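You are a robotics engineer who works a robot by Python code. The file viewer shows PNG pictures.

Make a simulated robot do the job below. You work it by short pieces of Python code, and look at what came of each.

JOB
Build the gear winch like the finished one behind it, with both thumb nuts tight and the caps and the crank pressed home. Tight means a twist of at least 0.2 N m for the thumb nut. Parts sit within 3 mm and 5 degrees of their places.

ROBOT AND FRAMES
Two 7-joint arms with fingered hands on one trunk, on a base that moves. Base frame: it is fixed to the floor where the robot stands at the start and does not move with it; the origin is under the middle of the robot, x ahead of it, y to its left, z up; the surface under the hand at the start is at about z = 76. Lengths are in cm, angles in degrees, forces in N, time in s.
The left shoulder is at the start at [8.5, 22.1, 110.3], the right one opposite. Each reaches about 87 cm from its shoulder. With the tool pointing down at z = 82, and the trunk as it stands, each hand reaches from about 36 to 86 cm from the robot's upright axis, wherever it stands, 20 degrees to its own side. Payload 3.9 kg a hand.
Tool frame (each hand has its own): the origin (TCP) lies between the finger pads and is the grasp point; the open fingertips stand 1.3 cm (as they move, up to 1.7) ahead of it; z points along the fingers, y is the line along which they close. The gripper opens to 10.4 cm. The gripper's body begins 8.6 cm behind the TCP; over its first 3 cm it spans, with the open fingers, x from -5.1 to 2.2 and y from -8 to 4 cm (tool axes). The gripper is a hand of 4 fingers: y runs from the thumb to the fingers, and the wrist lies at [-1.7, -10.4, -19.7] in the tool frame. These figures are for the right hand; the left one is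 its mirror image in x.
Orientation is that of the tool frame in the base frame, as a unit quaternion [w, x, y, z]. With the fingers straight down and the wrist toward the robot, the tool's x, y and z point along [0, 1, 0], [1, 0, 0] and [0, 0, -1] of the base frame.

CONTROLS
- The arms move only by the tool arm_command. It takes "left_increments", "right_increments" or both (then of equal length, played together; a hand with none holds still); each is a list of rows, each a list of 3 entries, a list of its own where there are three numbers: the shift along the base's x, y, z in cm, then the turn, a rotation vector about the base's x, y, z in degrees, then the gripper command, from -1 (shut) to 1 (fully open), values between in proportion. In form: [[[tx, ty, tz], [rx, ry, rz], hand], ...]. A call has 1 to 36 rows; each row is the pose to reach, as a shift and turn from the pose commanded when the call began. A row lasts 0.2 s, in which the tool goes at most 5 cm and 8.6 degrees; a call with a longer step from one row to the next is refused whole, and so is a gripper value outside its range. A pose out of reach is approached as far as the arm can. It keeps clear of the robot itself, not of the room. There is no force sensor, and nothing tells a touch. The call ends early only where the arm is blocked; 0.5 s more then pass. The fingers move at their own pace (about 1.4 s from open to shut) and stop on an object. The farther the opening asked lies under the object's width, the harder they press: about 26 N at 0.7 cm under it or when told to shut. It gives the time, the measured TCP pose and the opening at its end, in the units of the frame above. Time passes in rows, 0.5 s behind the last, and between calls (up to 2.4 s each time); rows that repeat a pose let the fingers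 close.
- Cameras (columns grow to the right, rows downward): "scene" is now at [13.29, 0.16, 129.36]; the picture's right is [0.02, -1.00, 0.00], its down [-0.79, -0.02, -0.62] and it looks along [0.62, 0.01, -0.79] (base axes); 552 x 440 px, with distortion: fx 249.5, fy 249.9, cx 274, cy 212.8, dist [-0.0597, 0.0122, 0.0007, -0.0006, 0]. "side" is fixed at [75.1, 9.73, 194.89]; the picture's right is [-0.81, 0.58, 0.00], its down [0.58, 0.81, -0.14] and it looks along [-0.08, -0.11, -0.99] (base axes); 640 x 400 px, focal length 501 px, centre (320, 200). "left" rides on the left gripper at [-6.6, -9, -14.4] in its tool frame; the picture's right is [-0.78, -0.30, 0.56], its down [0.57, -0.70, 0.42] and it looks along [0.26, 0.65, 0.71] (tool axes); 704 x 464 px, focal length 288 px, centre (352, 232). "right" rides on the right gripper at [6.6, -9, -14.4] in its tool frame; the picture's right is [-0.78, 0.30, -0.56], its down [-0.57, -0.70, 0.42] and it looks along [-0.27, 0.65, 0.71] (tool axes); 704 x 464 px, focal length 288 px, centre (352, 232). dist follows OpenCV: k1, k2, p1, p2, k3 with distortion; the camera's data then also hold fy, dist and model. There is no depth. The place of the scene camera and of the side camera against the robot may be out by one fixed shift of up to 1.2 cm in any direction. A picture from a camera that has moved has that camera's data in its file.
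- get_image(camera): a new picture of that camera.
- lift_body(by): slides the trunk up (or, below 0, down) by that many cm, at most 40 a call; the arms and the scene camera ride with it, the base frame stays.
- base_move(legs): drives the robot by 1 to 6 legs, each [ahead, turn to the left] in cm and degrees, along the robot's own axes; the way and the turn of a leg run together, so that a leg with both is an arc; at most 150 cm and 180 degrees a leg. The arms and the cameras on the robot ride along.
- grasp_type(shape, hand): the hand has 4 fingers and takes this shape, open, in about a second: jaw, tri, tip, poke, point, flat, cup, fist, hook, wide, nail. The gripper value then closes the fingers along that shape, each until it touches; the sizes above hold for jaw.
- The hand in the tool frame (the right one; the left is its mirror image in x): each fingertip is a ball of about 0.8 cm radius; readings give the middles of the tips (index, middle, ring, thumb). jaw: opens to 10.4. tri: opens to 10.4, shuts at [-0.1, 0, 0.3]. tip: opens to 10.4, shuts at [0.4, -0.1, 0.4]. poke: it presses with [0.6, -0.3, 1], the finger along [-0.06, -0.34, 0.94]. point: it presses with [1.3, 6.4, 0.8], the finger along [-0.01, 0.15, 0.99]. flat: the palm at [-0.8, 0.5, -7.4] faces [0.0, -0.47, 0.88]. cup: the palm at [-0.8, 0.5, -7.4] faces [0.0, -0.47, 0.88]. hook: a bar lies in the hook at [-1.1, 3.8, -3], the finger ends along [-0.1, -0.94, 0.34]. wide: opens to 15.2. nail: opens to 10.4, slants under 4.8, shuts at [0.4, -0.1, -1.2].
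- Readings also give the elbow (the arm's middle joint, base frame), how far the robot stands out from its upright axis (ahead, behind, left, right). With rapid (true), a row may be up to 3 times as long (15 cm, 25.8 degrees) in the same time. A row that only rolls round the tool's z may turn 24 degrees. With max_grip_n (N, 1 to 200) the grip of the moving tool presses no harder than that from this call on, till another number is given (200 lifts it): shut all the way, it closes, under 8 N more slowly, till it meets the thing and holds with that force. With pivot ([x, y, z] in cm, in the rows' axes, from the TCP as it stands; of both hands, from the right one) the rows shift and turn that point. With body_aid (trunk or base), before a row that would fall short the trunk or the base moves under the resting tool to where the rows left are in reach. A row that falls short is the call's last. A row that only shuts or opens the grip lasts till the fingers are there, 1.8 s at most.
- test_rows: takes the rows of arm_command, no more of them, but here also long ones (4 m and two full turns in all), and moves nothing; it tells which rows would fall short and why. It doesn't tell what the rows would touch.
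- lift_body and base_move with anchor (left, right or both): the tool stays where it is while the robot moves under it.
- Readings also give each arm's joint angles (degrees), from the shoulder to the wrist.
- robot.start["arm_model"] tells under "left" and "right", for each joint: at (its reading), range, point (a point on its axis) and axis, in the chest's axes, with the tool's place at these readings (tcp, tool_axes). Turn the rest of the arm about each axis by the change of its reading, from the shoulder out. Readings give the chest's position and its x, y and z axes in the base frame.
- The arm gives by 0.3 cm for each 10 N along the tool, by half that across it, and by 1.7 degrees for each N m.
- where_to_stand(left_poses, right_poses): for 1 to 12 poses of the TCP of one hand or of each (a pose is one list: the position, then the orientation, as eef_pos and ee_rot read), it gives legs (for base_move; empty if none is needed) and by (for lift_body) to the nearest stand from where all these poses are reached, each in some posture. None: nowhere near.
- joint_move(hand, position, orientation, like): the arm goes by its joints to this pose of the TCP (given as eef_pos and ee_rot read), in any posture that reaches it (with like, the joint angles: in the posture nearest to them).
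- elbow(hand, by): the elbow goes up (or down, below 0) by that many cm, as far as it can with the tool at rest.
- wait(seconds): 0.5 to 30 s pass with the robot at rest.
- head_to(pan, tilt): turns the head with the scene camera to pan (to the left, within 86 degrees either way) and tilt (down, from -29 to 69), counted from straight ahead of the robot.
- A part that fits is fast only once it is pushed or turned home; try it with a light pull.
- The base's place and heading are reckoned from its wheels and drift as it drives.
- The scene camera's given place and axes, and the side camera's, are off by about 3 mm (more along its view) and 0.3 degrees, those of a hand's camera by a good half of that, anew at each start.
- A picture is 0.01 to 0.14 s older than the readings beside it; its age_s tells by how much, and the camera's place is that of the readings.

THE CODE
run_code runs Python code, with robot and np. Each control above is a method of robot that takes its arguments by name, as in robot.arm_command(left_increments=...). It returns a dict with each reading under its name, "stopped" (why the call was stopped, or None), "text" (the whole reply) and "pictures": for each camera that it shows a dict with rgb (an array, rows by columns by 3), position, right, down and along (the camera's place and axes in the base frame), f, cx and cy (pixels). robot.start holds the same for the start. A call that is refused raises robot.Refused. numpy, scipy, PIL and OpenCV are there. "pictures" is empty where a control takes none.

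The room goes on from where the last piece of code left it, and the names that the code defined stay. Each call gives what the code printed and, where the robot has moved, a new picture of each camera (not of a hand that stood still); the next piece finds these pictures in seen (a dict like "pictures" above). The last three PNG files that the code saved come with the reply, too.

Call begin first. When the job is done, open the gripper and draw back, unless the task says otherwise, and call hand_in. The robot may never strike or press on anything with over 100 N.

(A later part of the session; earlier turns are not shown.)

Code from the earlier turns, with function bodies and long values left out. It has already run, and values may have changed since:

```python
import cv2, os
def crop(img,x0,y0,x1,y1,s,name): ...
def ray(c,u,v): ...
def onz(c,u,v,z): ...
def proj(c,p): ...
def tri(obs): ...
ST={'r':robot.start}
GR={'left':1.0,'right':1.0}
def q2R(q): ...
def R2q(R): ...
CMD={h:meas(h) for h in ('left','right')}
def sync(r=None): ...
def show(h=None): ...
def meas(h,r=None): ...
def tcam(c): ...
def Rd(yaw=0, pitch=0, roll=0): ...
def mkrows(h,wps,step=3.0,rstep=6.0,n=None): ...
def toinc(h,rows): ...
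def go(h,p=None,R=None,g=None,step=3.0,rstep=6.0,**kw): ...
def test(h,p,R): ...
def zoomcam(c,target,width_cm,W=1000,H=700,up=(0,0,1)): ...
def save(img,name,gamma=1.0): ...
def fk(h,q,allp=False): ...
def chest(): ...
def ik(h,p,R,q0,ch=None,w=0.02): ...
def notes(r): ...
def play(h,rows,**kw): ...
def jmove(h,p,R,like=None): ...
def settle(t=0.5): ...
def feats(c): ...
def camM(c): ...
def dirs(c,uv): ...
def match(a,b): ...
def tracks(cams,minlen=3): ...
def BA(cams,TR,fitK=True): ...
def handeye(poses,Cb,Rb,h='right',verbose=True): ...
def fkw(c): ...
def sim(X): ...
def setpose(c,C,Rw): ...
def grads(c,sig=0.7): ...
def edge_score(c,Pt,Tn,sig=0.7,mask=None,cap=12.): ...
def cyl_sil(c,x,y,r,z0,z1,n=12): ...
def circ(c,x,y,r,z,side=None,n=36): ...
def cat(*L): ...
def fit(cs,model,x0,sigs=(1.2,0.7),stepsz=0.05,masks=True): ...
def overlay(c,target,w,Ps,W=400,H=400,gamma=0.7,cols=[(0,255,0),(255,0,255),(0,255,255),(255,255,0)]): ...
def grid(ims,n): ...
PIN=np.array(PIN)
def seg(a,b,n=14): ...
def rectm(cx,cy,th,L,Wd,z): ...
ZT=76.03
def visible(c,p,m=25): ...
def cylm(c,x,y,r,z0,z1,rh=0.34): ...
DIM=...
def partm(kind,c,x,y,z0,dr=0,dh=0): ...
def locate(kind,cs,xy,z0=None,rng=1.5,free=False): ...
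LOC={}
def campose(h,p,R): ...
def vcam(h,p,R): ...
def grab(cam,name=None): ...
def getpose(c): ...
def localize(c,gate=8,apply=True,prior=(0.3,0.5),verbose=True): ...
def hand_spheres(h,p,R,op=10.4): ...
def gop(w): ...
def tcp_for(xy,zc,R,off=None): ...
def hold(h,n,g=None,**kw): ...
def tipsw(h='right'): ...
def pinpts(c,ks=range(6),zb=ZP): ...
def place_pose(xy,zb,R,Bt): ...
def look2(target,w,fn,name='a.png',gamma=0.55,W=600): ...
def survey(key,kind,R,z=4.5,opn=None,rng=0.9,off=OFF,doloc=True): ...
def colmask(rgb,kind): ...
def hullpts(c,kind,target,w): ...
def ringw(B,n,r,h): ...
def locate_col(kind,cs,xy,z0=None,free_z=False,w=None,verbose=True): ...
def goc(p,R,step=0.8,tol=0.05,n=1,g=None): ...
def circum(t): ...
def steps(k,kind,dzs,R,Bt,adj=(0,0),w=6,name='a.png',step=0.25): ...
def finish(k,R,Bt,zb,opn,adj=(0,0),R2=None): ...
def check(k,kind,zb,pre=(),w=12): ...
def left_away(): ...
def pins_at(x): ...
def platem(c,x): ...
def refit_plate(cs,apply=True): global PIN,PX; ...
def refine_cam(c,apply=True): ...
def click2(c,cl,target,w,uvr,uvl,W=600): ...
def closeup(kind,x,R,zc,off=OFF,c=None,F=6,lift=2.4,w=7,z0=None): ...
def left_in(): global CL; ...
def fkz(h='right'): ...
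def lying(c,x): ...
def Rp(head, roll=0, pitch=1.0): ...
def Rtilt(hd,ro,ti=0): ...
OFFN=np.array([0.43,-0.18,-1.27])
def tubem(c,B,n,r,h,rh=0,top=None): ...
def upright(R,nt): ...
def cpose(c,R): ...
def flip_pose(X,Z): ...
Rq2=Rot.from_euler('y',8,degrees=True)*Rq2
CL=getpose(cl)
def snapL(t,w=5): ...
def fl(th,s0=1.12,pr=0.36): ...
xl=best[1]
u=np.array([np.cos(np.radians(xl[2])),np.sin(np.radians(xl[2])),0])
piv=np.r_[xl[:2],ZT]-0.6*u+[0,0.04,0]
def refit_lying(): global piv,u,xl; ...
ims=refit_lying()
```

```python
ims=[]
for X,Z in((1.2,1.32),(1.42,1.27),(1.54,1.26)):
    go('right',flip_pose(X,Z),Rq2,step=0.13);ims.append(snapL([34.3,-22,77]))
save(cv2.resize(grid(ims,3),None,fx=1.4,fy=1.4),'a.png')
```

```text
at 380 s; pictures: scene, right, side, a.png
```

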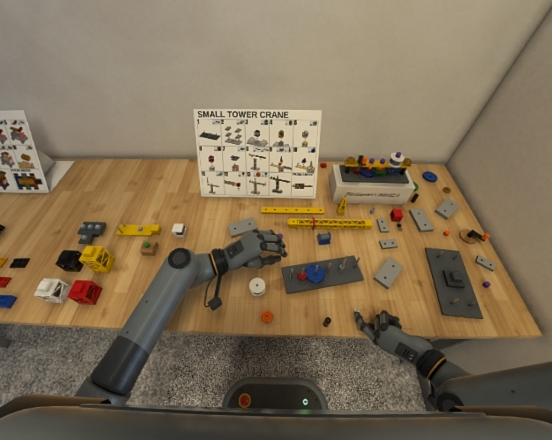

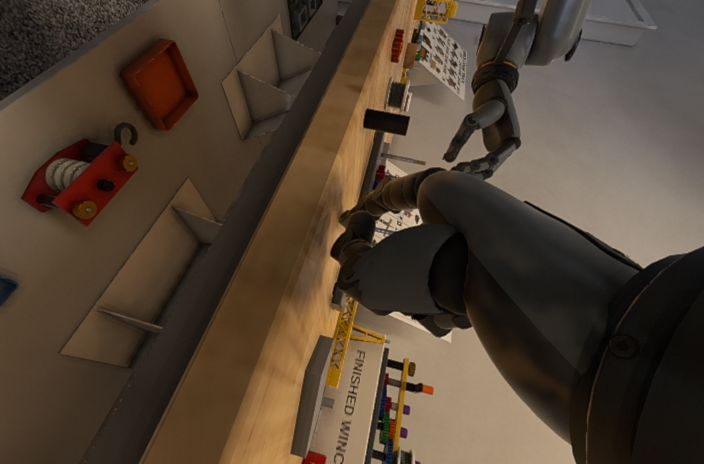

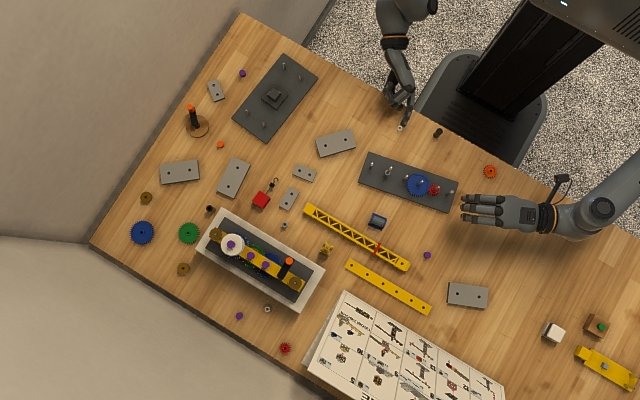

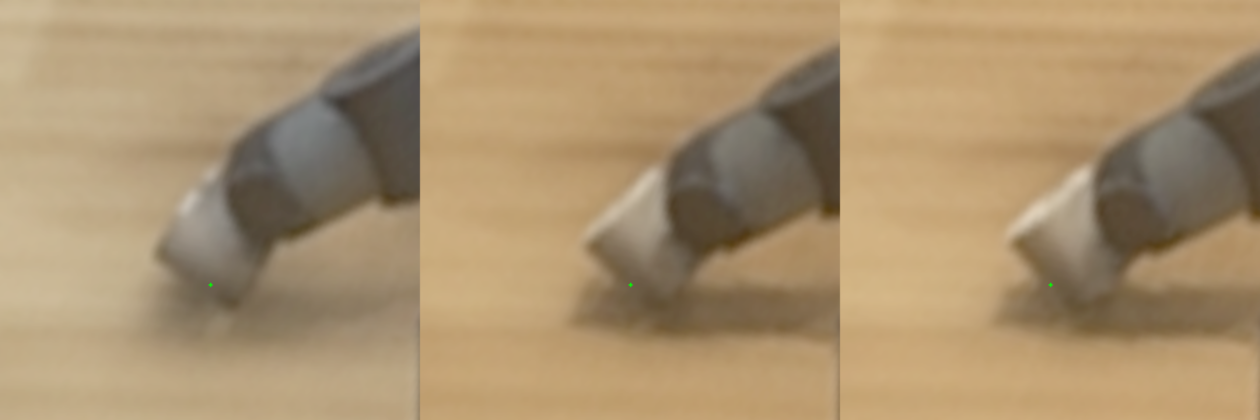

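```python
ims=[]
for X,Z in((1.68,1.32),(1.84,1.40),(2.1,1.52),(2.9,1.9)):
    go('right',flip_pose(X,Z),Rq2,step=0.03 if X<2.2 else 0.1);ims.append(snapL([34.3,-22,77]))
save(cv2.resize(grid(ims,2),None,fx=1.4,fy=1.4),'a.png')
```

```text
at 387 s; pictures: scene, right, side, a.png
```

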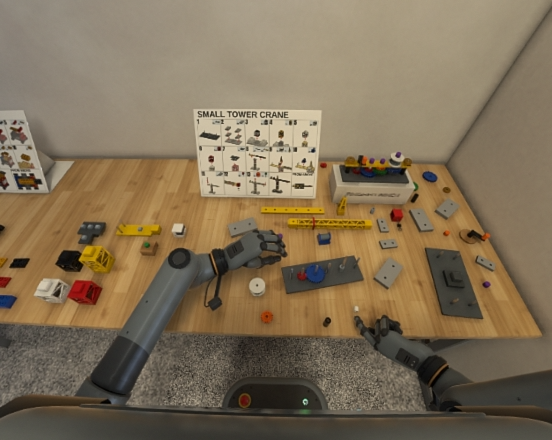

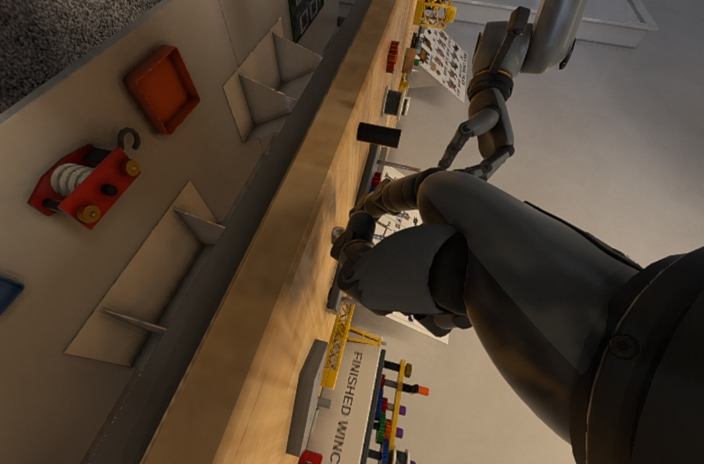

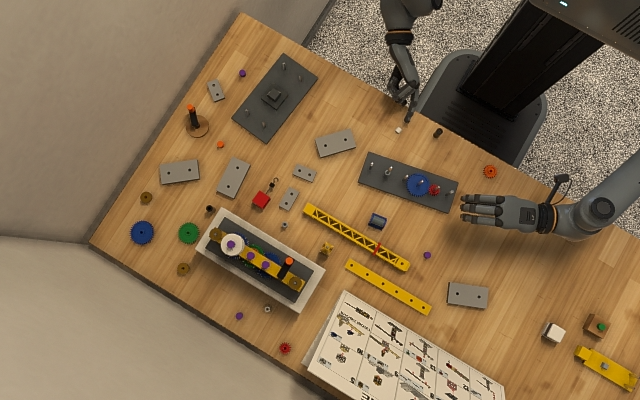

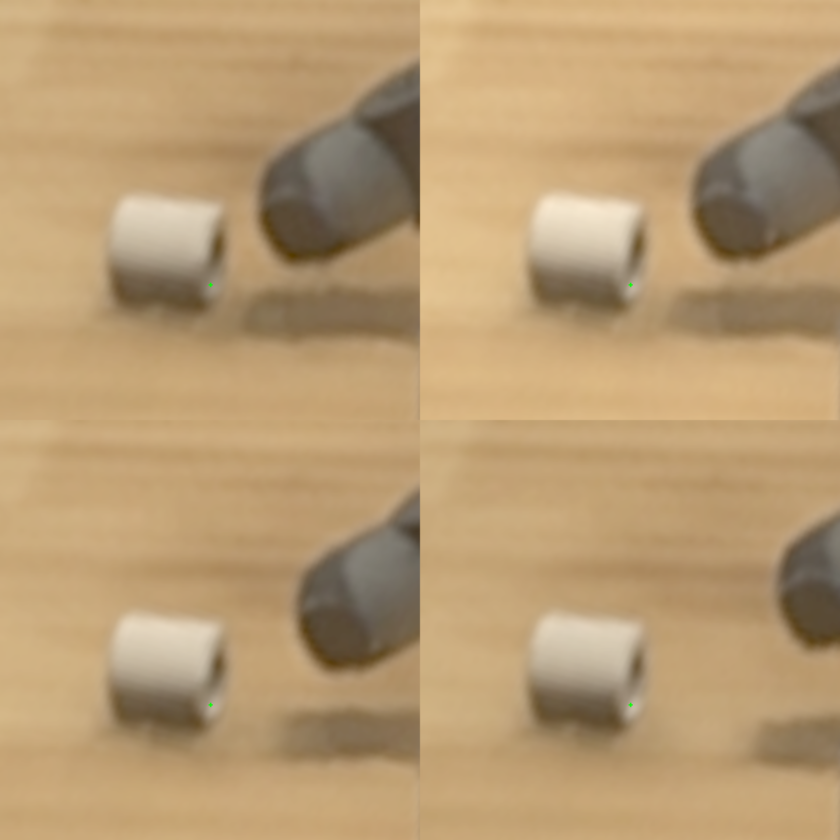

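```python
go('right',flip_pose(2.9,3.2),Rq2,step=0.6)
ims=refit_lying()
go('right',CMD['right'][0]+[0,-1,6],step=1.5)
play('right',mkrows('right',[(tcp_for([36,-24],86,Rp(85,ro),OFFN),Rp(85,ro)) for ro in(50,30,10)],step=2,rstep=5))
ST['r']=robot.grasp_type(shape='nail',hand='right');GR['right']=1;hold('right',1,gop(2.2));hold('right',2)
RN=Rp(xl[2]+90,-4)
go('right',tcp_for(xl,ZT+3,RN,OFFN),RN,step=1.5);settle();show('right')
c=grab('right');localize(c);x2=fit([c],lying,xl,masks=False,stepsz=0.08);print(x2)
ims.append(overlay(c,np.r_[xl[:2],77],5,[lying(c,x2)[0]],300,300,0.55))
save(cv2.resize(grid(ims,3),None,fx=1.4,fy=1.4),'a.png')
```

```text
[ 34.735 -21.464 -12.745]
right pos [ 35.136 -21.365  77.75 ] dev [0.014 0.117 0.016] drot [-0.049 -0.027 -0.001] open 2.28 elbow [42.12, -30.36, 129.32] j [82.4, 73.5, -131.8, 121.6, 153.3, 5.5, -78.4]
loc right inl 108 / 145 tcp dev [-0.028  0.068  0.109] rot [-0.107 -0.085 -0.058]
[ 34.606 -21.446  -9.034]
at 398 s; pictures: scene, right, side, a.png
```

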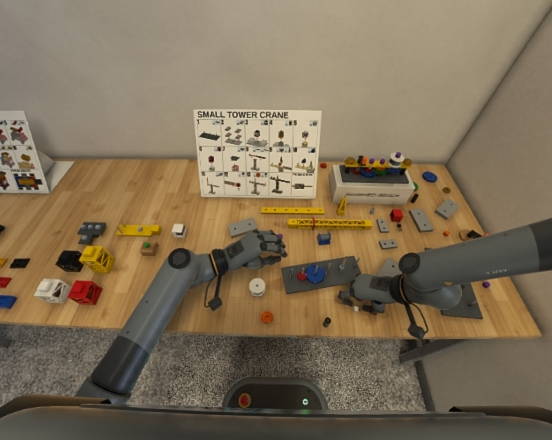

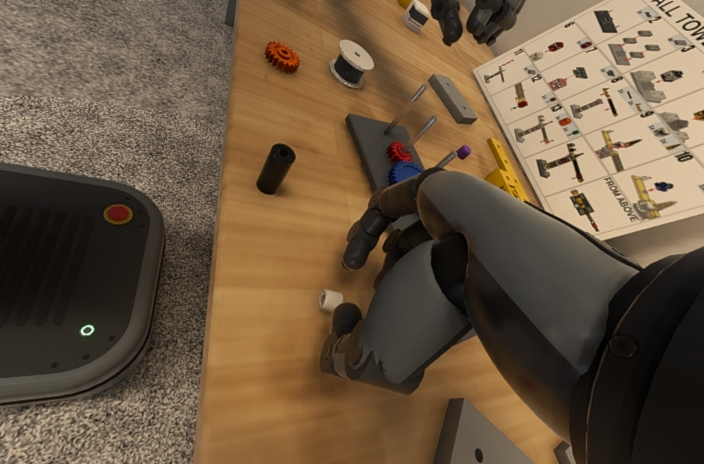

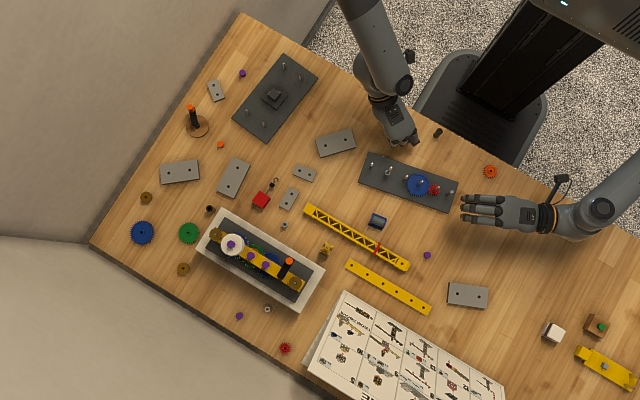

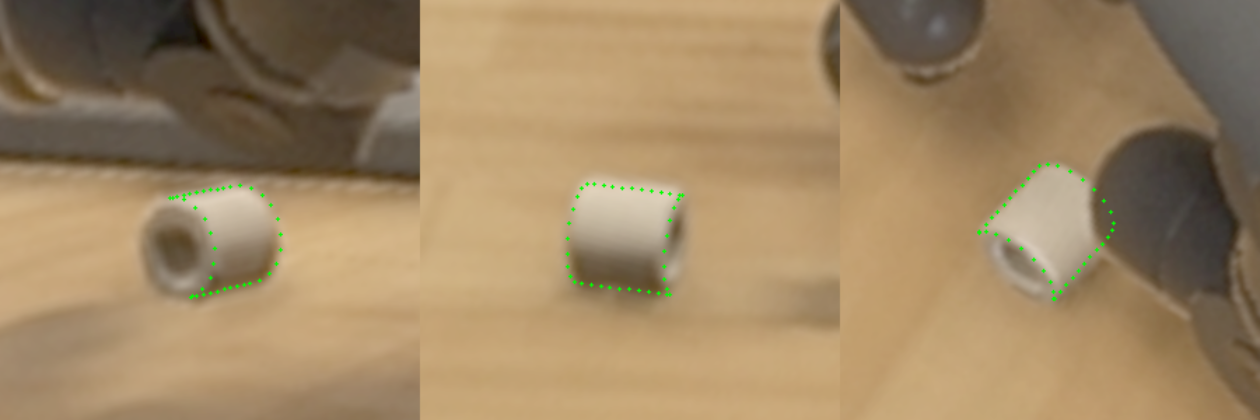

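```python
xl=np.array([34.65,-21.45,-11.]);RN=Rp(xl[2]+90,-3)
go('right',tcp_for(xl,ZT+0.76,RN,OFFN)-[-0.03,0.07,0.06],RN,step=0.5);show('right')
c0=grab('right');localize(c0)
hold('right',1,gop(0.5),max_grip_n=3);r=hold('right',4);print(r['right_opening'],r['right_fingertips'])
c1=grab('right');localize(c1)
go('right',CMD['right'][0]+[0,0,1.8],step=0.6);print(ST['r']['right_opening'],ST['r']['right_fingertips'])
c2=grab('right');localize(c2)
save(grid([overlay(cc,np.r_[xl[:2],77+dz],6,[lying(cc,xl)[0]+[0,0,dz]],450,450,0.55) for cc,dz in ((c0,0),(c1,0),(c2,1.8))],3),'a.png')
```

```text
right pos [ 35.012 -21.572  75.4  ] dev [-0.077 -0.042 -0.04 ] drot [ 0.153  0.056 -0.034] open 2.28 elbow [42.16, -30.62, 126.82] j [75.5, 72.4, -127.4, 118.5, 149.0, 5.3, -78.5]
loc right inl 98 / 133 tcp dev [-0.083 -0.022  0.108] rot [ 0.052  0.008 -0.13 ]
0.84 [[0.84, 0.92, -1.16], [-1.11, -0.23, -5.1], [-3.02, -0.61, -5.93], [-0.02, -1.53, -1.31]]
loc right inl 97 / 132 tcp dev [-0.059 -0.036  0.15 ] rot [ 0.052  0.027 -0.113]
0.66 [[0.81, 0.78, -1.11], [-1.11, -0.23, -5.1], [-3.05, -0.52, -5.97], [0.09, -1.5, -1.42]]
loc right inl 100 / 137 tcp dev [-0.018 -0.072  0.138] rot [ 0.075  0.018 -0.186]
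at 402 s; pictures: scene, right, side, a.png
```

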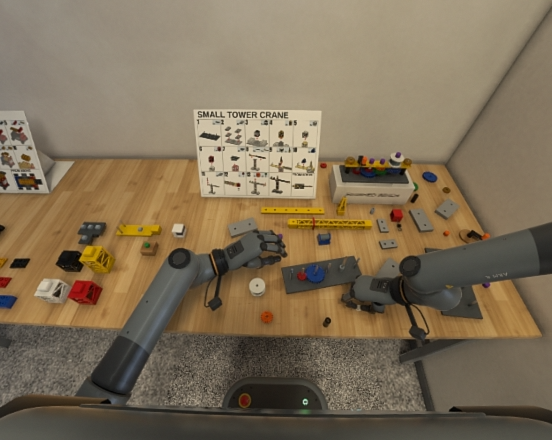

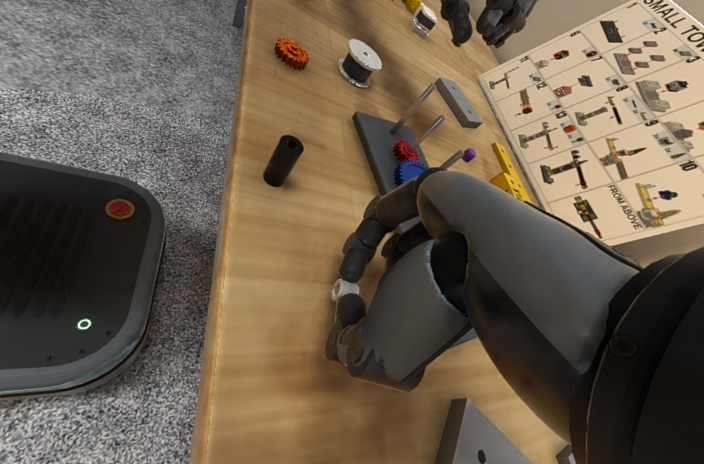

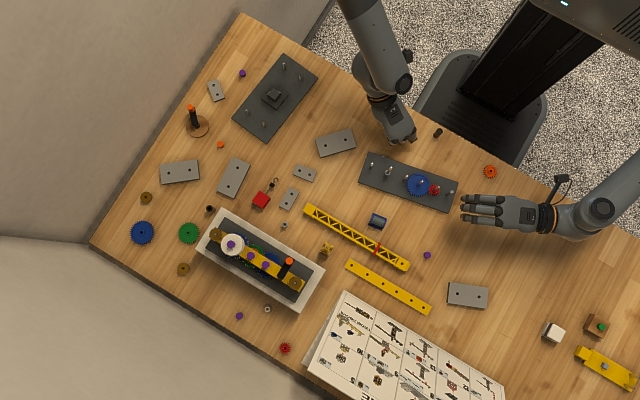

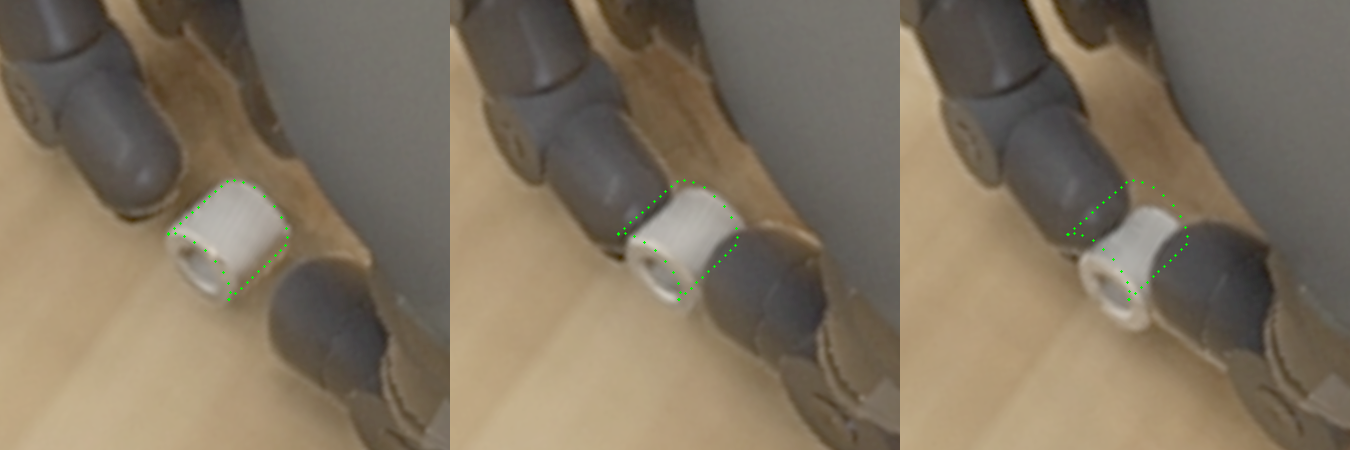

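```python
S2=[35.5,-22.5]
wps=[(tcp_for(S2,79,Rp(hd,ro),OFFN),Rp(hd,ro)) for hd,ro in((81,5),(85,20),(88,35),(90,50))]+[(tcp_for(S2,78.6,Rtilt(90,75,4),OFFN),Rtilt(90,75,4))]
play('right',mkrows('right',wps,step=2,rstep=4));show('right');print(ST['r']['right_fingertips'])
c2=grab('right');cl=grab('left');setpose(cl,*CL)
save(grid([overlay(cc,np.r_[S2,78.6],w,[cylm(cc,*S2,0.6,78,79.2)[0]],500,500,0.55) for cc,w in ((c2,7),(cl,7))],2),'a.png')
```

```text
right pos [ 37.029 -22.6    78.81 ] dev [ 0.184 -0.176  0.089] drot [-0.05  -0.168 -0.117] open 0.54 elbow [36.67, -35.11, 115.37] j [38.2, 68.2, -121.7, 113.8, 84.7, 73.9, -107.9]
[[0.81, 0.78, -1.11], [-1.11, -0.23, -5.1], [-2.92, -0.61, -6.0], [0.09, -1.5, -1.42]]
at 406 s; pictures: scene, right, side, a.png
```

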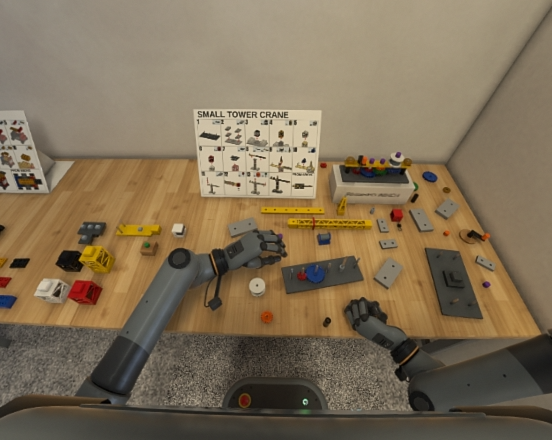

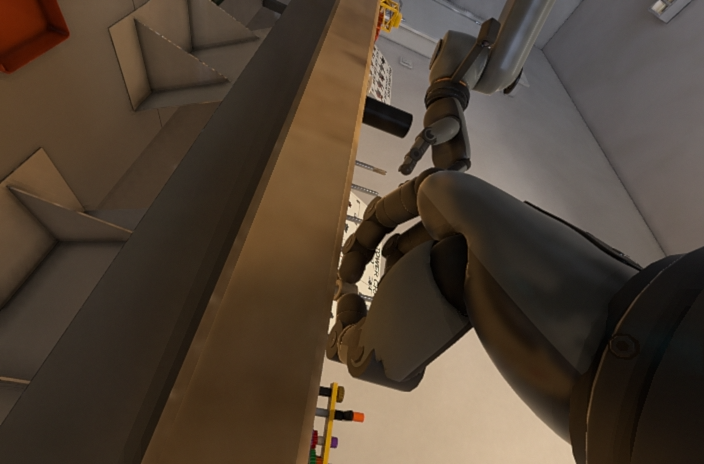

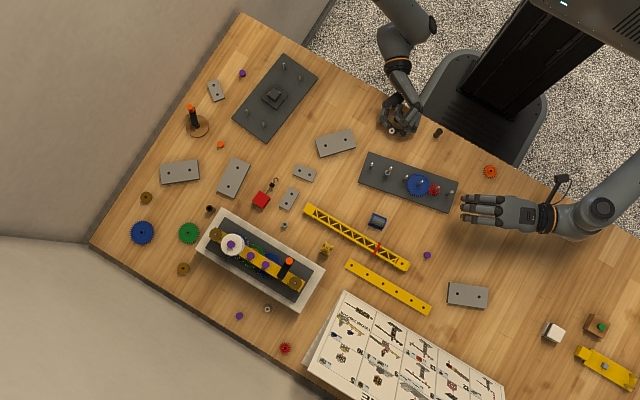

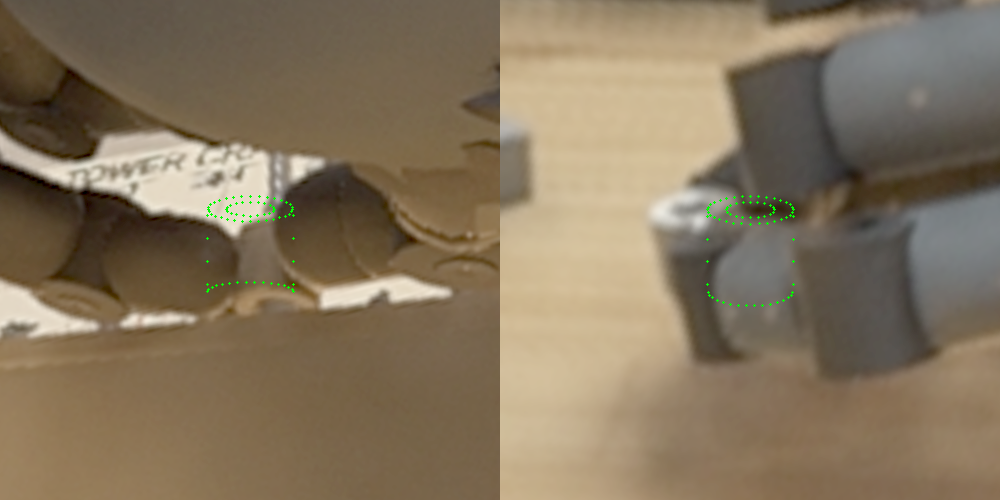

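```python
R=Rtilt(90,77,4)
ims=[]
go('right',tcp_for(S2,77.5,R,OFFN),R,step=0.4,rstep=2)
go('right',tcp_for(S2,77.13,R,OFFN),R,step=0.15);print(fkz()[2]+124.7-CMD['right'][0][2]);ims.append(snapL([36,-22.5,77],6))
hold('right',1,gop(1.2));hold('right',3);ims.append(snapL([36,-22.5,77],6))
hold('right',1,gop(2.8));hold('right',3);ims.append(snapL([36,-22.5,77],6))
go('right',CMD['right'][0]+[0,0,2.5],step=0.5);ims.append(snapL([36,-22.5,77],6))
save(cv2.resize(grid(ims,2),None,fx=1.5,fy=1.5),'a.png')
```

```text
0.04122496305656398
at 413 s; pictures: scene, right, side, a.png
```

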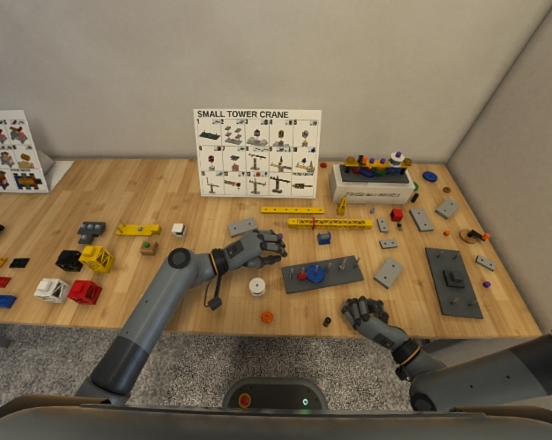

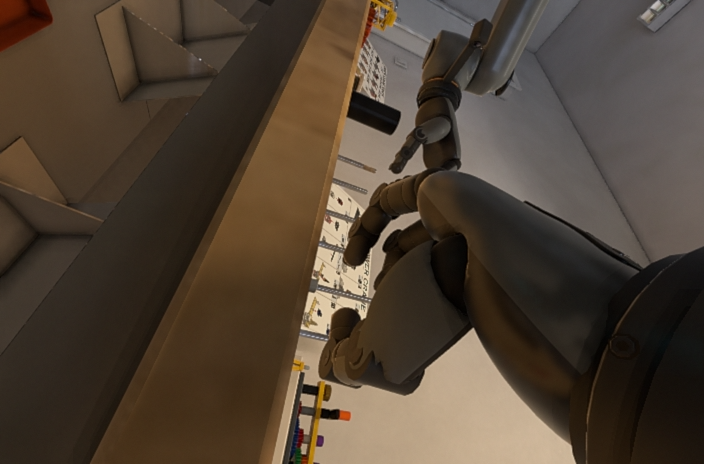

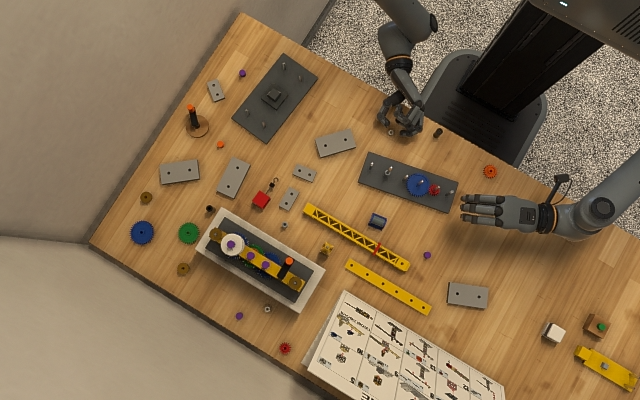

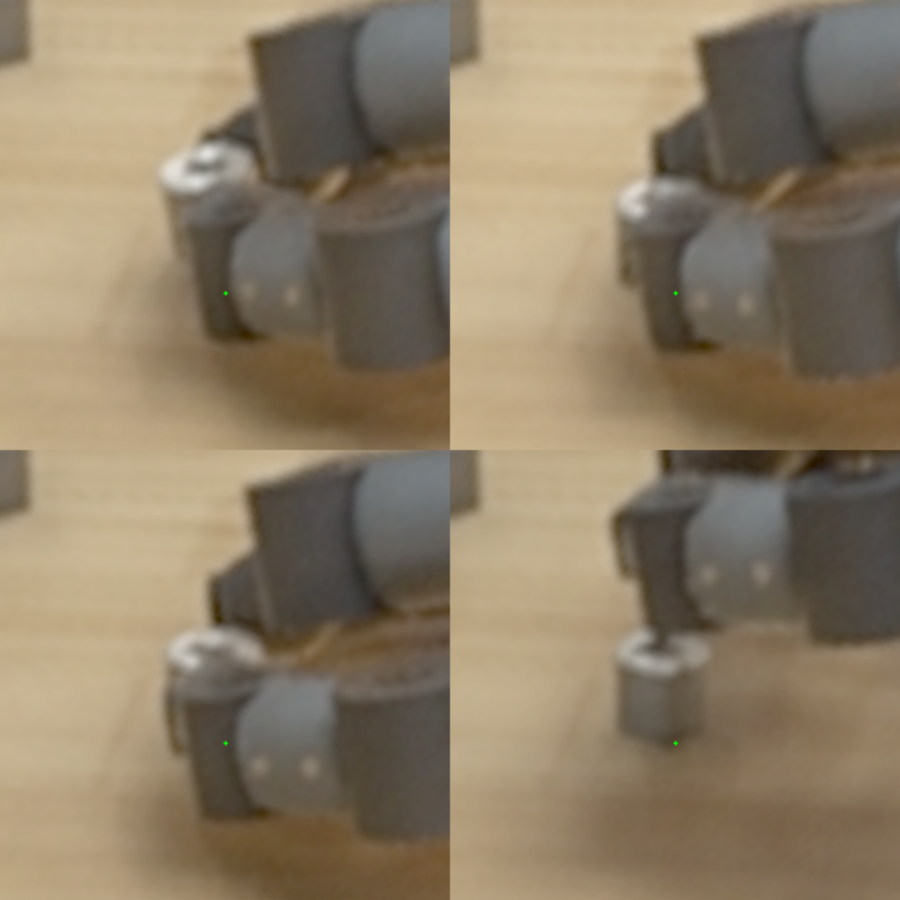

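```python
go('right',CMD['right'][0]+[0,0,5],step=1.5)
play('right',mkrows('right',[(tcp_for([37,-25],85,Rp(hd,ro),OFFN),Rp(hd,ro)) for hd,ro in((85,50),(75,25),(65,0))],step=2,rstep=5));hold('right',1,gop(2.1));settle()
c0=grab('right');localize(c0);cl=grab('left');setpose(cl,*CL)
x=locate('white',[c0,cl],[36.2,-22.8],rng=0.6);print(x)
RN=Rp(65,0,3)
go('right',tcp_for(x,ZT+3.2,RN,OFFN),RN,step=1.2);settle();c1=grab('right');localize(c1);c1['mask']=np.ones((464,704),np.uint8)
x1=locate('white',[c1],x,rng=0.15);print(x1);x=locate('white',[c0,c1,cl],x,rng=0.15);print(x);LOC['white1']=x
save(grid([overlay(cc,np.r_[x[:2],77],6,[partm('white',cc,*x[:2],ZT)[0]],450,450,0.55) for cc in(c0,c1,cl)],3),'a.png')
```

```text
loc right inl 173 / 212 tcp dev [ 0.036 -0.093  0.116] rot [-0.221 -0.173 -0.065]
[ 36.176 -22.785]
loc right inl 166 / 209 tcp dev [-0.048  0.103  0.112] rot [ 0.172  0.086 -0.085]
[ 36.151 -22.738]
[ 36.163 -22.764]
at 422 s; pictures: scene, right, side, a.png
```

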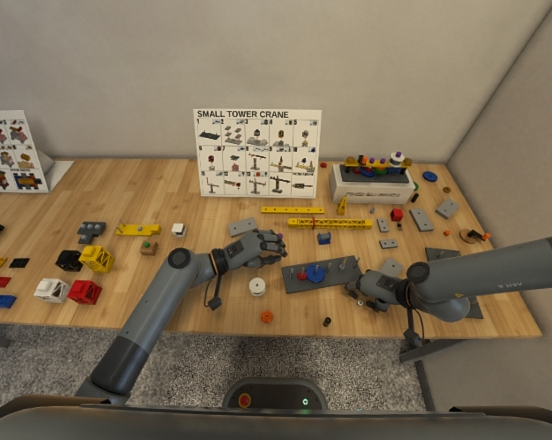

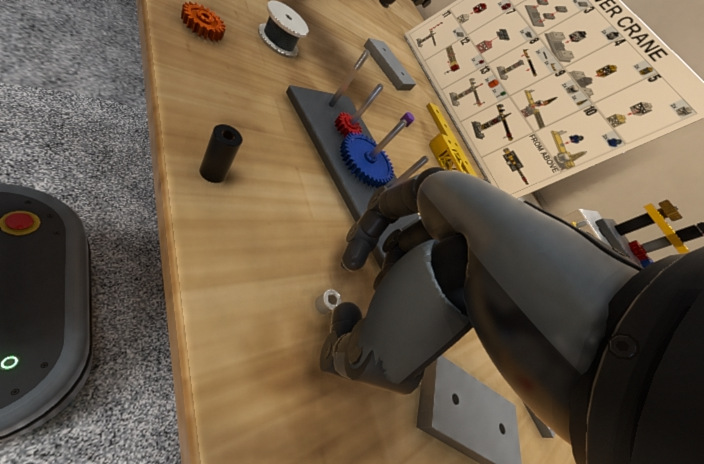

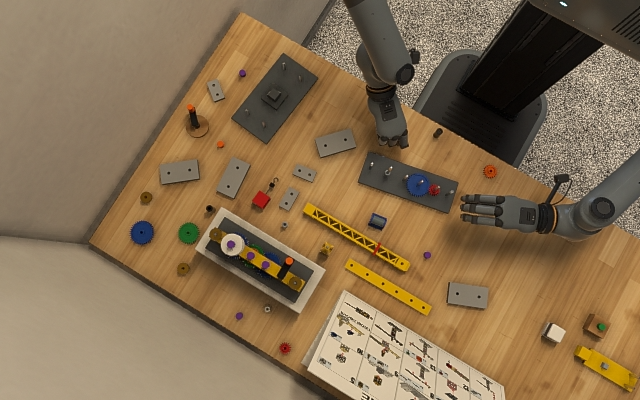

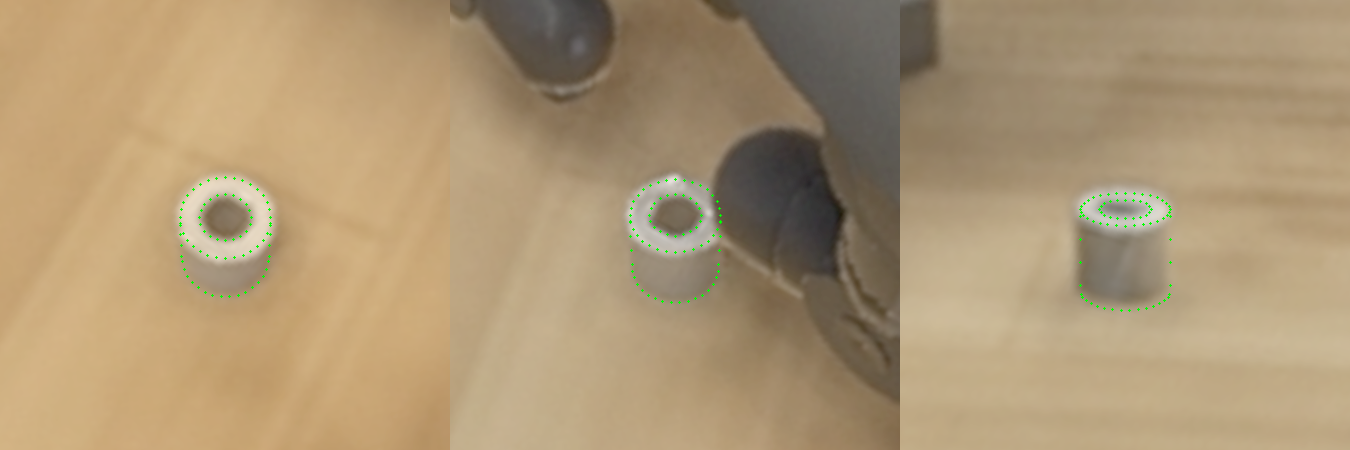

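```python
def nailpick(kind,x,R,w,F=3,zc=0.8,lift=1.8,z0=None,off=None,useL=True,d0=None):
    z0=ZT if z0 is None else z0; off=OFFN if off is None else off
    tgt=tcp_for(x,z0+zc,R,off)
    go('right',tgt+[0,0,0.5],R,step=0.6);c=grab('right');o=localize(c)
    d=o[0]-CMD['right'][0] if o is not None else np.zeros(3)
    if d0 is not None: d=np.array(d0)
    go('right',tgt-d,R,step=0.25)
    c0=grab('right');localize(c0)
    hold('right',1,gop(w),max_grip_n=F);r=hold('right',4); print(r['right_opening'],r['right_fingertips'])
    c1=grab('right');localize(c1)
    go('right',CMD['right'][0]+[0,0,lift],step=0.6);print(ST['r']['right_opening'],ST['r']['right_fingertips'])
    c2=grab('right');localize(c2);L=[(c0,0),(c1,0),(c2,lift)]
    if useL: cl=grab('left');setpose(cl,*CL);L.append((cl,lift))
    save(grid([overlay(cc,np.r_[x[:2],z0+1+dz],6,[partm(kind,cc,*x[:2],z0+dz)[0]],450,450,0.55) for cc,dz in L],2),'a.png')
    return c0,c1,c2
OFFN=np.array([0.43,-0.2,-1.27])
cs=nailpick('white',x,RN,0.45)
```

```text
loc right inl 147 / 193 tcp dev [-0.011 -0.026  0.115] rot [ 0.181  0.136 -0.076]
loc right inl 152 / 193 tcp dev [-0.018 -0.05   0.254] rot [ 0.145  0.09  -0.095]
0.75 [[0.79, 0.85, -1.22], [-1.16, -0.26, -5.27], [-2.99, -0.66, -5.99], [0.0, -1.5, -1.43]]
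loc right inl 144 / 174 tcp dev [-0.039 -0.064  0.219] rot [ 0.132  0.14  -0.071]
0.72 [[0.79, 0.85, -1.22], [-1.16, -0.26, -5.27], [-2.99, -0.66, -5.99], [0.05, -1.53, -1.31]]
loc right inl 177 / 219 tcp dev [ 0.004 -0.016  0.098] rot [ 0.196  0.081 -0.126]
at 428 s; pictures: scene, right, side, a.png
```

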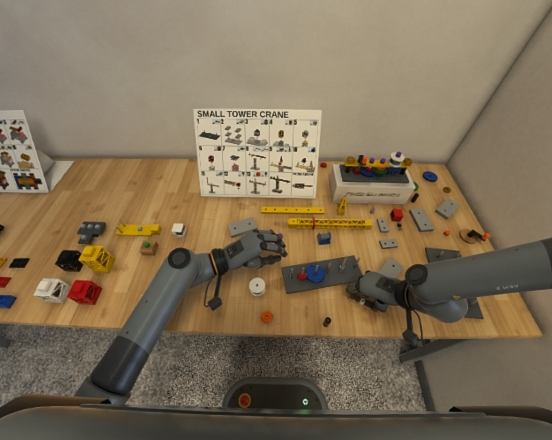

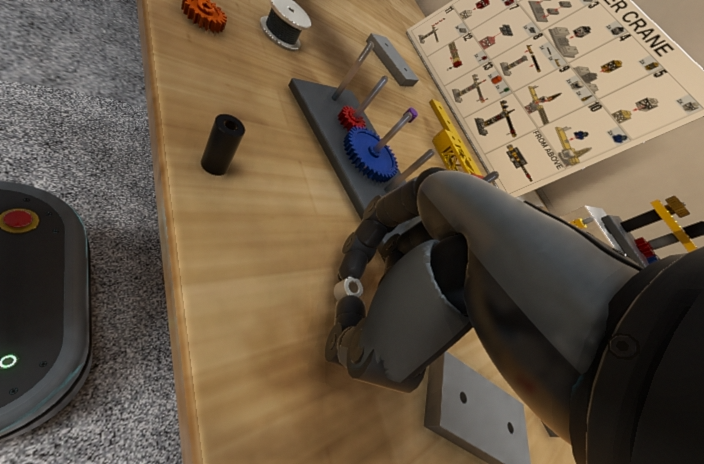

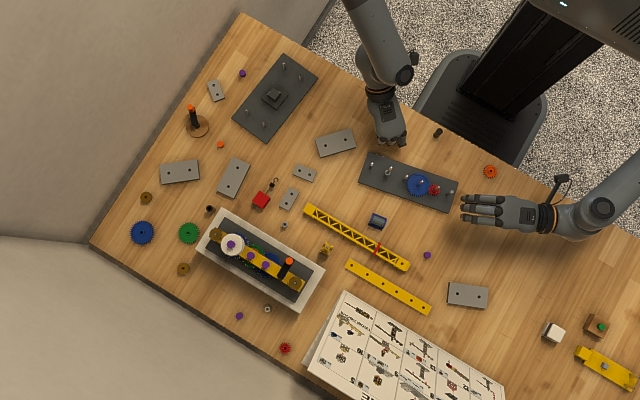

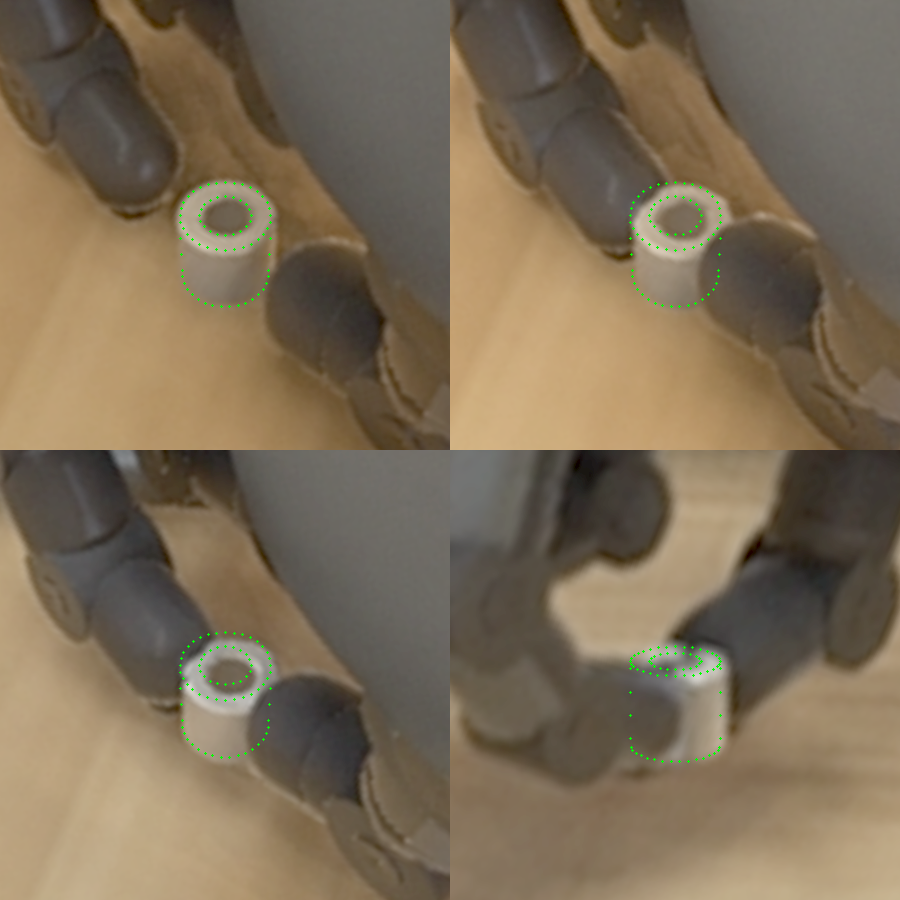

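```python
def inhand(kind,c,cl,B0,tilt=True):
    r,h,rh=DIM[kind]
    if tilt: x=fit([c,cl],lambda c,x:tubem(c,x[:3],[x[3],x[4],1],r,h,rh),np.r_[B0,0,0],masks=False,stepsz=0.04)
    else: x=np.r_[fit([c,cl],lambda c,x:tubem(c,x[:3],[0,0,1],r,h,rh),B0,masks=False,stepsz=0.04),0,0]
    p,R=c.get('true',c['cmd']);print('inhand',x,'Bt',R.inv().apply(x[:3]-p));return x,R.inv().apply(x[:3]-p)
cl=grab('left');setpose(cl,*CL)
xx,Bt=inhand('white',cs[2],cl,np.r_[x,ZT+1.7])
RN=Rp(72,0,3)
go('right',CMD['right'][0]+[0,0,9],step=1.5)
go('right',place_pose(PIN[3]+[-1,0,0],87.2,RN,Bt),RN,step=2)
go('right',place_pose(PIN[3],PIN[3,2]+0.6,RN,Bt),RN,step=1);print(ST['r']['right_fingertips'])
x=PIN[3]
c,cl=look2(x+[0,0,1],6,lambda cc:[partm('white',cc,*x[:2],x[2]+0.6)[0],pinpts(cc)])
xx,Bt2=inhand('white',c,cl,x+[0,0,0.6]);print(xx[:3]-x)
```

```text
inhand [ 36.094 -22.785  77.85   -0.079  -0.063] Bt [ 0.472 -0.32  -0.511]
STOPPED None ['right hand out of reach, approached as far as the arm can: row 6 (row 6: joint 3, 5 at its end (1 is at the shoulder); short by 0.6 cm and 0.0 degrees)', "right joints allow a turn about the tool's z of: [0.0, -240.0]"]
Traceback (most recent call last):
  File "code84", line 10, in <module>
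    go('right',CMD['right'][0]+[0,0,9],step=1.5)
    ~~^^^^^^^^^^^^^^^^^^^^^^^^^^^^^^^^^^^^^^^^^^
  File "code5", line 47, in go
    return play(h,mkrows(h,[(p,R,g)],step,rstep),**kw)
  File "code10", line 12, in play
    print('STOPPED',r['stopped'],nt); CMD[h]=meas(h); raise RuntimeError('stopped')
                                                      ^^^^^^^^^^^^^^^^^^^^^^^^^^^^^
RuntimeError: stopped
at 429 s; pictures: scene, right, side
```

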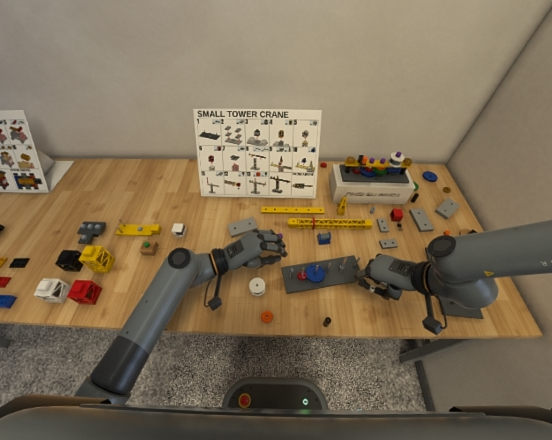

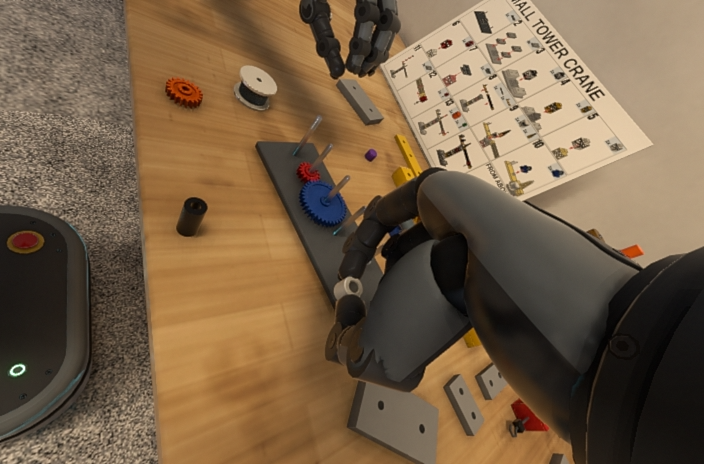

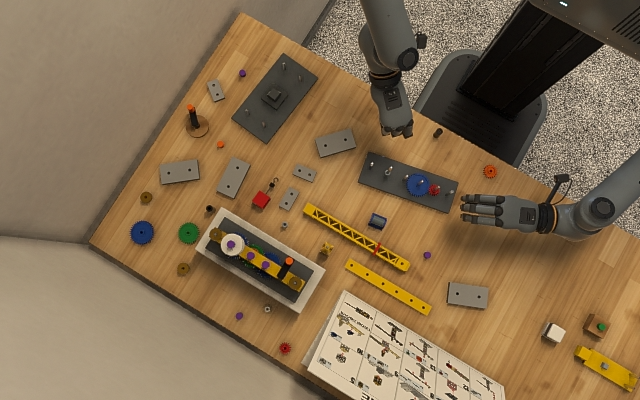

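```python
show('right')
r=robot.elbow(hand='right',by=-14);ST['r']=r;print(notes(r));show('right')
def rezero(n=1):
    CMD['right']=meas('right');c=grab('right');o=localize(c)
    if o is not None: CMD['right']=o
    return c
c=rezero();print(ST['r']['right_fingertips'])
```

```text
right pos [ 36.738 -22.865  85.84 ] dev [0. 0. 0.] drot [0. 0. 0.] open 0.68 elbow [38.28, -33.79, 135.79] j [105.4, 84.5, -147.8, 133.5, 162.3, 11.7, -78.6]
['right hand out of reach, approached as far as the arm can: row 1']
right pos [ 36.729 -22.861  85.81 ] dev [-0.009  0.004 -0.03 ] drot [ 0.064  0.099 -0.11 ] open 0.68 elbow [38.48, -33.52, 135.46] j [105.4, 84.4, -147.7, 133.4, 162.4, 11.6, -78.6]
loc right inl 151 / 178 tcp dev [ 0.06  -0.026 -0.045] rot [0.013 0.031 0.008]
[[0.8, 0.87, -1.22], [-1.16, -0.26, -5.27], [-2.99, -0.66, -5.99], [0.05, -1.53, -1.31]]
at 430 s; pictures: scene, side
```

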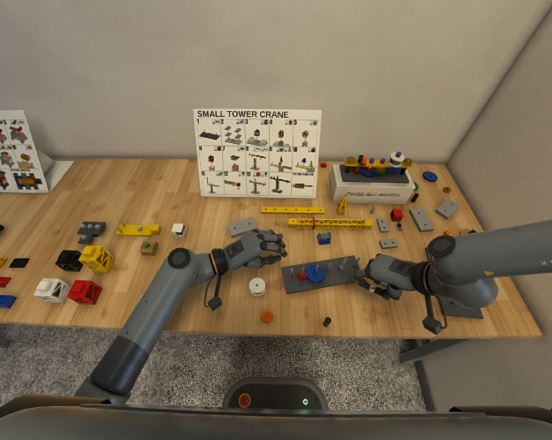

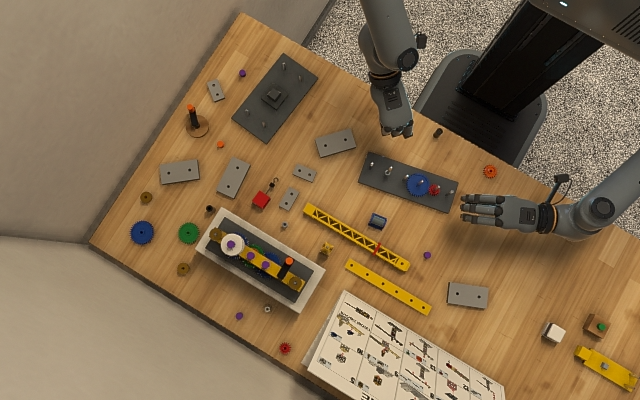

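```python
def jpath(h,q0,q1,n=11):
    cp,cR=chest();out=[]
    for t in np.linspace(0,1,n):
        p,R,pts=fk(h,np.array(q0)*(1-t)+np.array(q1)*t,True);out.append((cp+cR.apply(p),cR*R,cp+cR.apply(pts[3])))
    return out
q0=ST['r']['right_joint angles']
pt=np.array([40,-25,91.]);Rt=Rp(62,0,3)
q1=ik('right',pt,Rt,[10,70,-45,130,40,-40,25])[0];print(q1)
for p,R,e in jpath('right',q0,q1): print(p.round(1),R.apply([0,0,1]).round(2),e.round(0))
print(test('right',place_pose(PIN[3],87,RN,Bt),RN))
```

```text
[ -6.304 101.809 -32.552 139.145  52.744 -16.886  18.203]
[ 36.7 -22.9  85.7] [ 0.03  0.04 -1.  ] [ 22. -46. 136.]
[ 36.6 -19.4  85.7] [ 0.01  0.16 -0.99] [ 21. -47. 133.]
[ 36.7 -16.9  86.2] [-0.    0.26 -0.97] [ 20. -48. 131.]
[ 36.9 -15.5  86.8] [-0.02  0.32 -0.95] [ 19. -49. 129.]
[ 37.2 -15.1  87.4] [-0.03  0.35 -0.94] [ 17. -50. 128.]
[ 37.7 -15.6  87.9] [-0.03  0.35 -0.94] [ 16. -50. 127.]
[ 38.1 -16.9  88.4] [-0.03  0.33 -0.94] [ 14. -51. 127.]
[ 38.6 -18.7  88.8] [-0.02  0.28 -0.96] [ 12. -51. 127.]
[ 39.1 -20.8  89.4] [-0.01  0.21 -0.98] [ 11. -51. 127.]
[ 39.5 -23.   90.1] [ 0.01  0.13 -0.99] [  9. -51. 128.]
[ 40. -25.  91.] [ 0.04  0.04 -1.  ] [  8. -51. 129.]
every row is in reach
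right fingertips at the last pose, as now bent (base frame): [[46.7, 5.9, 87.7], [48.3, 4.2, 91.6], [50.1, 3.5, 92.4], [47.1, 3.4, 87.7]]
at 430 s; pictures: scene, side
```

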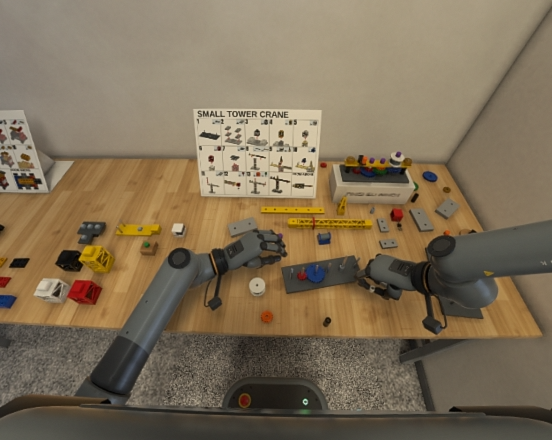

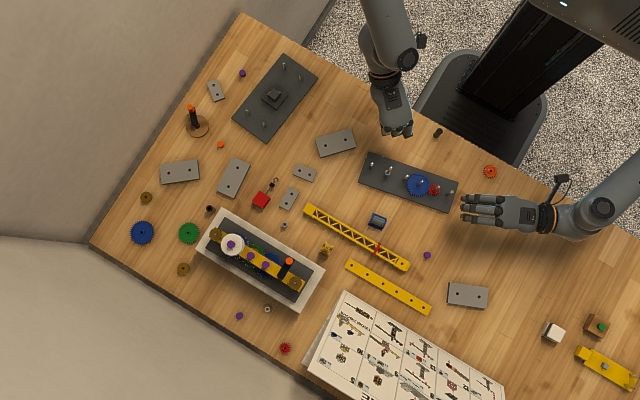

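```python
Bt=np.array([0.45,-0.3,-0.5])
go('right',place_pose(PIN[3]+[-2.5,0,0],86.8,RN,Bt),RN,step=1.5);show('right')
go('right',place_pose(PIN[3],86.8,RN,Bt),RN,step=1.5);show('right')
go('right',place_pose(PIN[3],PIN[3,2]+0.6,RN,Bt),RN,step=1);print(ST['r']['right_fingertips']);show('right')
x=PIN[3]
c,cl=look2(x+[0,0,1],6,lambda cc:[partm('white',cc,*x[:2],x[2]+0.6)[0],pinpts(cc)])
xx,Bt2=inhand('white',c,cl,x+[0,0,0.6]);print(xx[:3]-x)
```

```text
right pos [ 43.01  -14.523  86.47 ] dev [0.027 0.044 0.154] drot [ 0.168 -0.155  0.163] open 0.68 elbow [43.37, -22.07, 137.04] j [108.1, 60.3, -141.0, 126.4, 159.6, 15.2, -59.8]
right pos [ 45.261 -14.593  86.5  ] dev [-0.221 -0.027  0.184] drot [ 0.225 -0.055  0.166] open 0.68 elbow [43.54, -21.32, 137.16] j [107.5, 58.6, -140.1, 122.5, 156.3, 12.9, -55.2]
[[0.8, 0.87, -1.22], [-1.16, -0.26, -5.27], [-2.99, -0.66, -5.99], [0.05, -1.53, -1.31]]
right pos [ 45.28  -14.427  82.76 ] dev [-0.203  0.139 -0.106] drot [ 0.168 -0.155  0.163] open 0.68 elbow [44.84, -20.62, 133.82] j [99.9, 56.0, -137.6, 118.6, 153.1, 15.4, -54.8]
loc right inl 116 / 146 tcp dev [-0.234  0.033 -0.087] rot [ 0.083 -0.122  0.04 ]
inhand [ 44.616 -14.473  83.341  -0.072  -0.151] Bt [ 0.553 -0.282 -0.579]
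[-0.311  0.102  0.591]
at 434 s; pictures: scene, right, side, a.png
```

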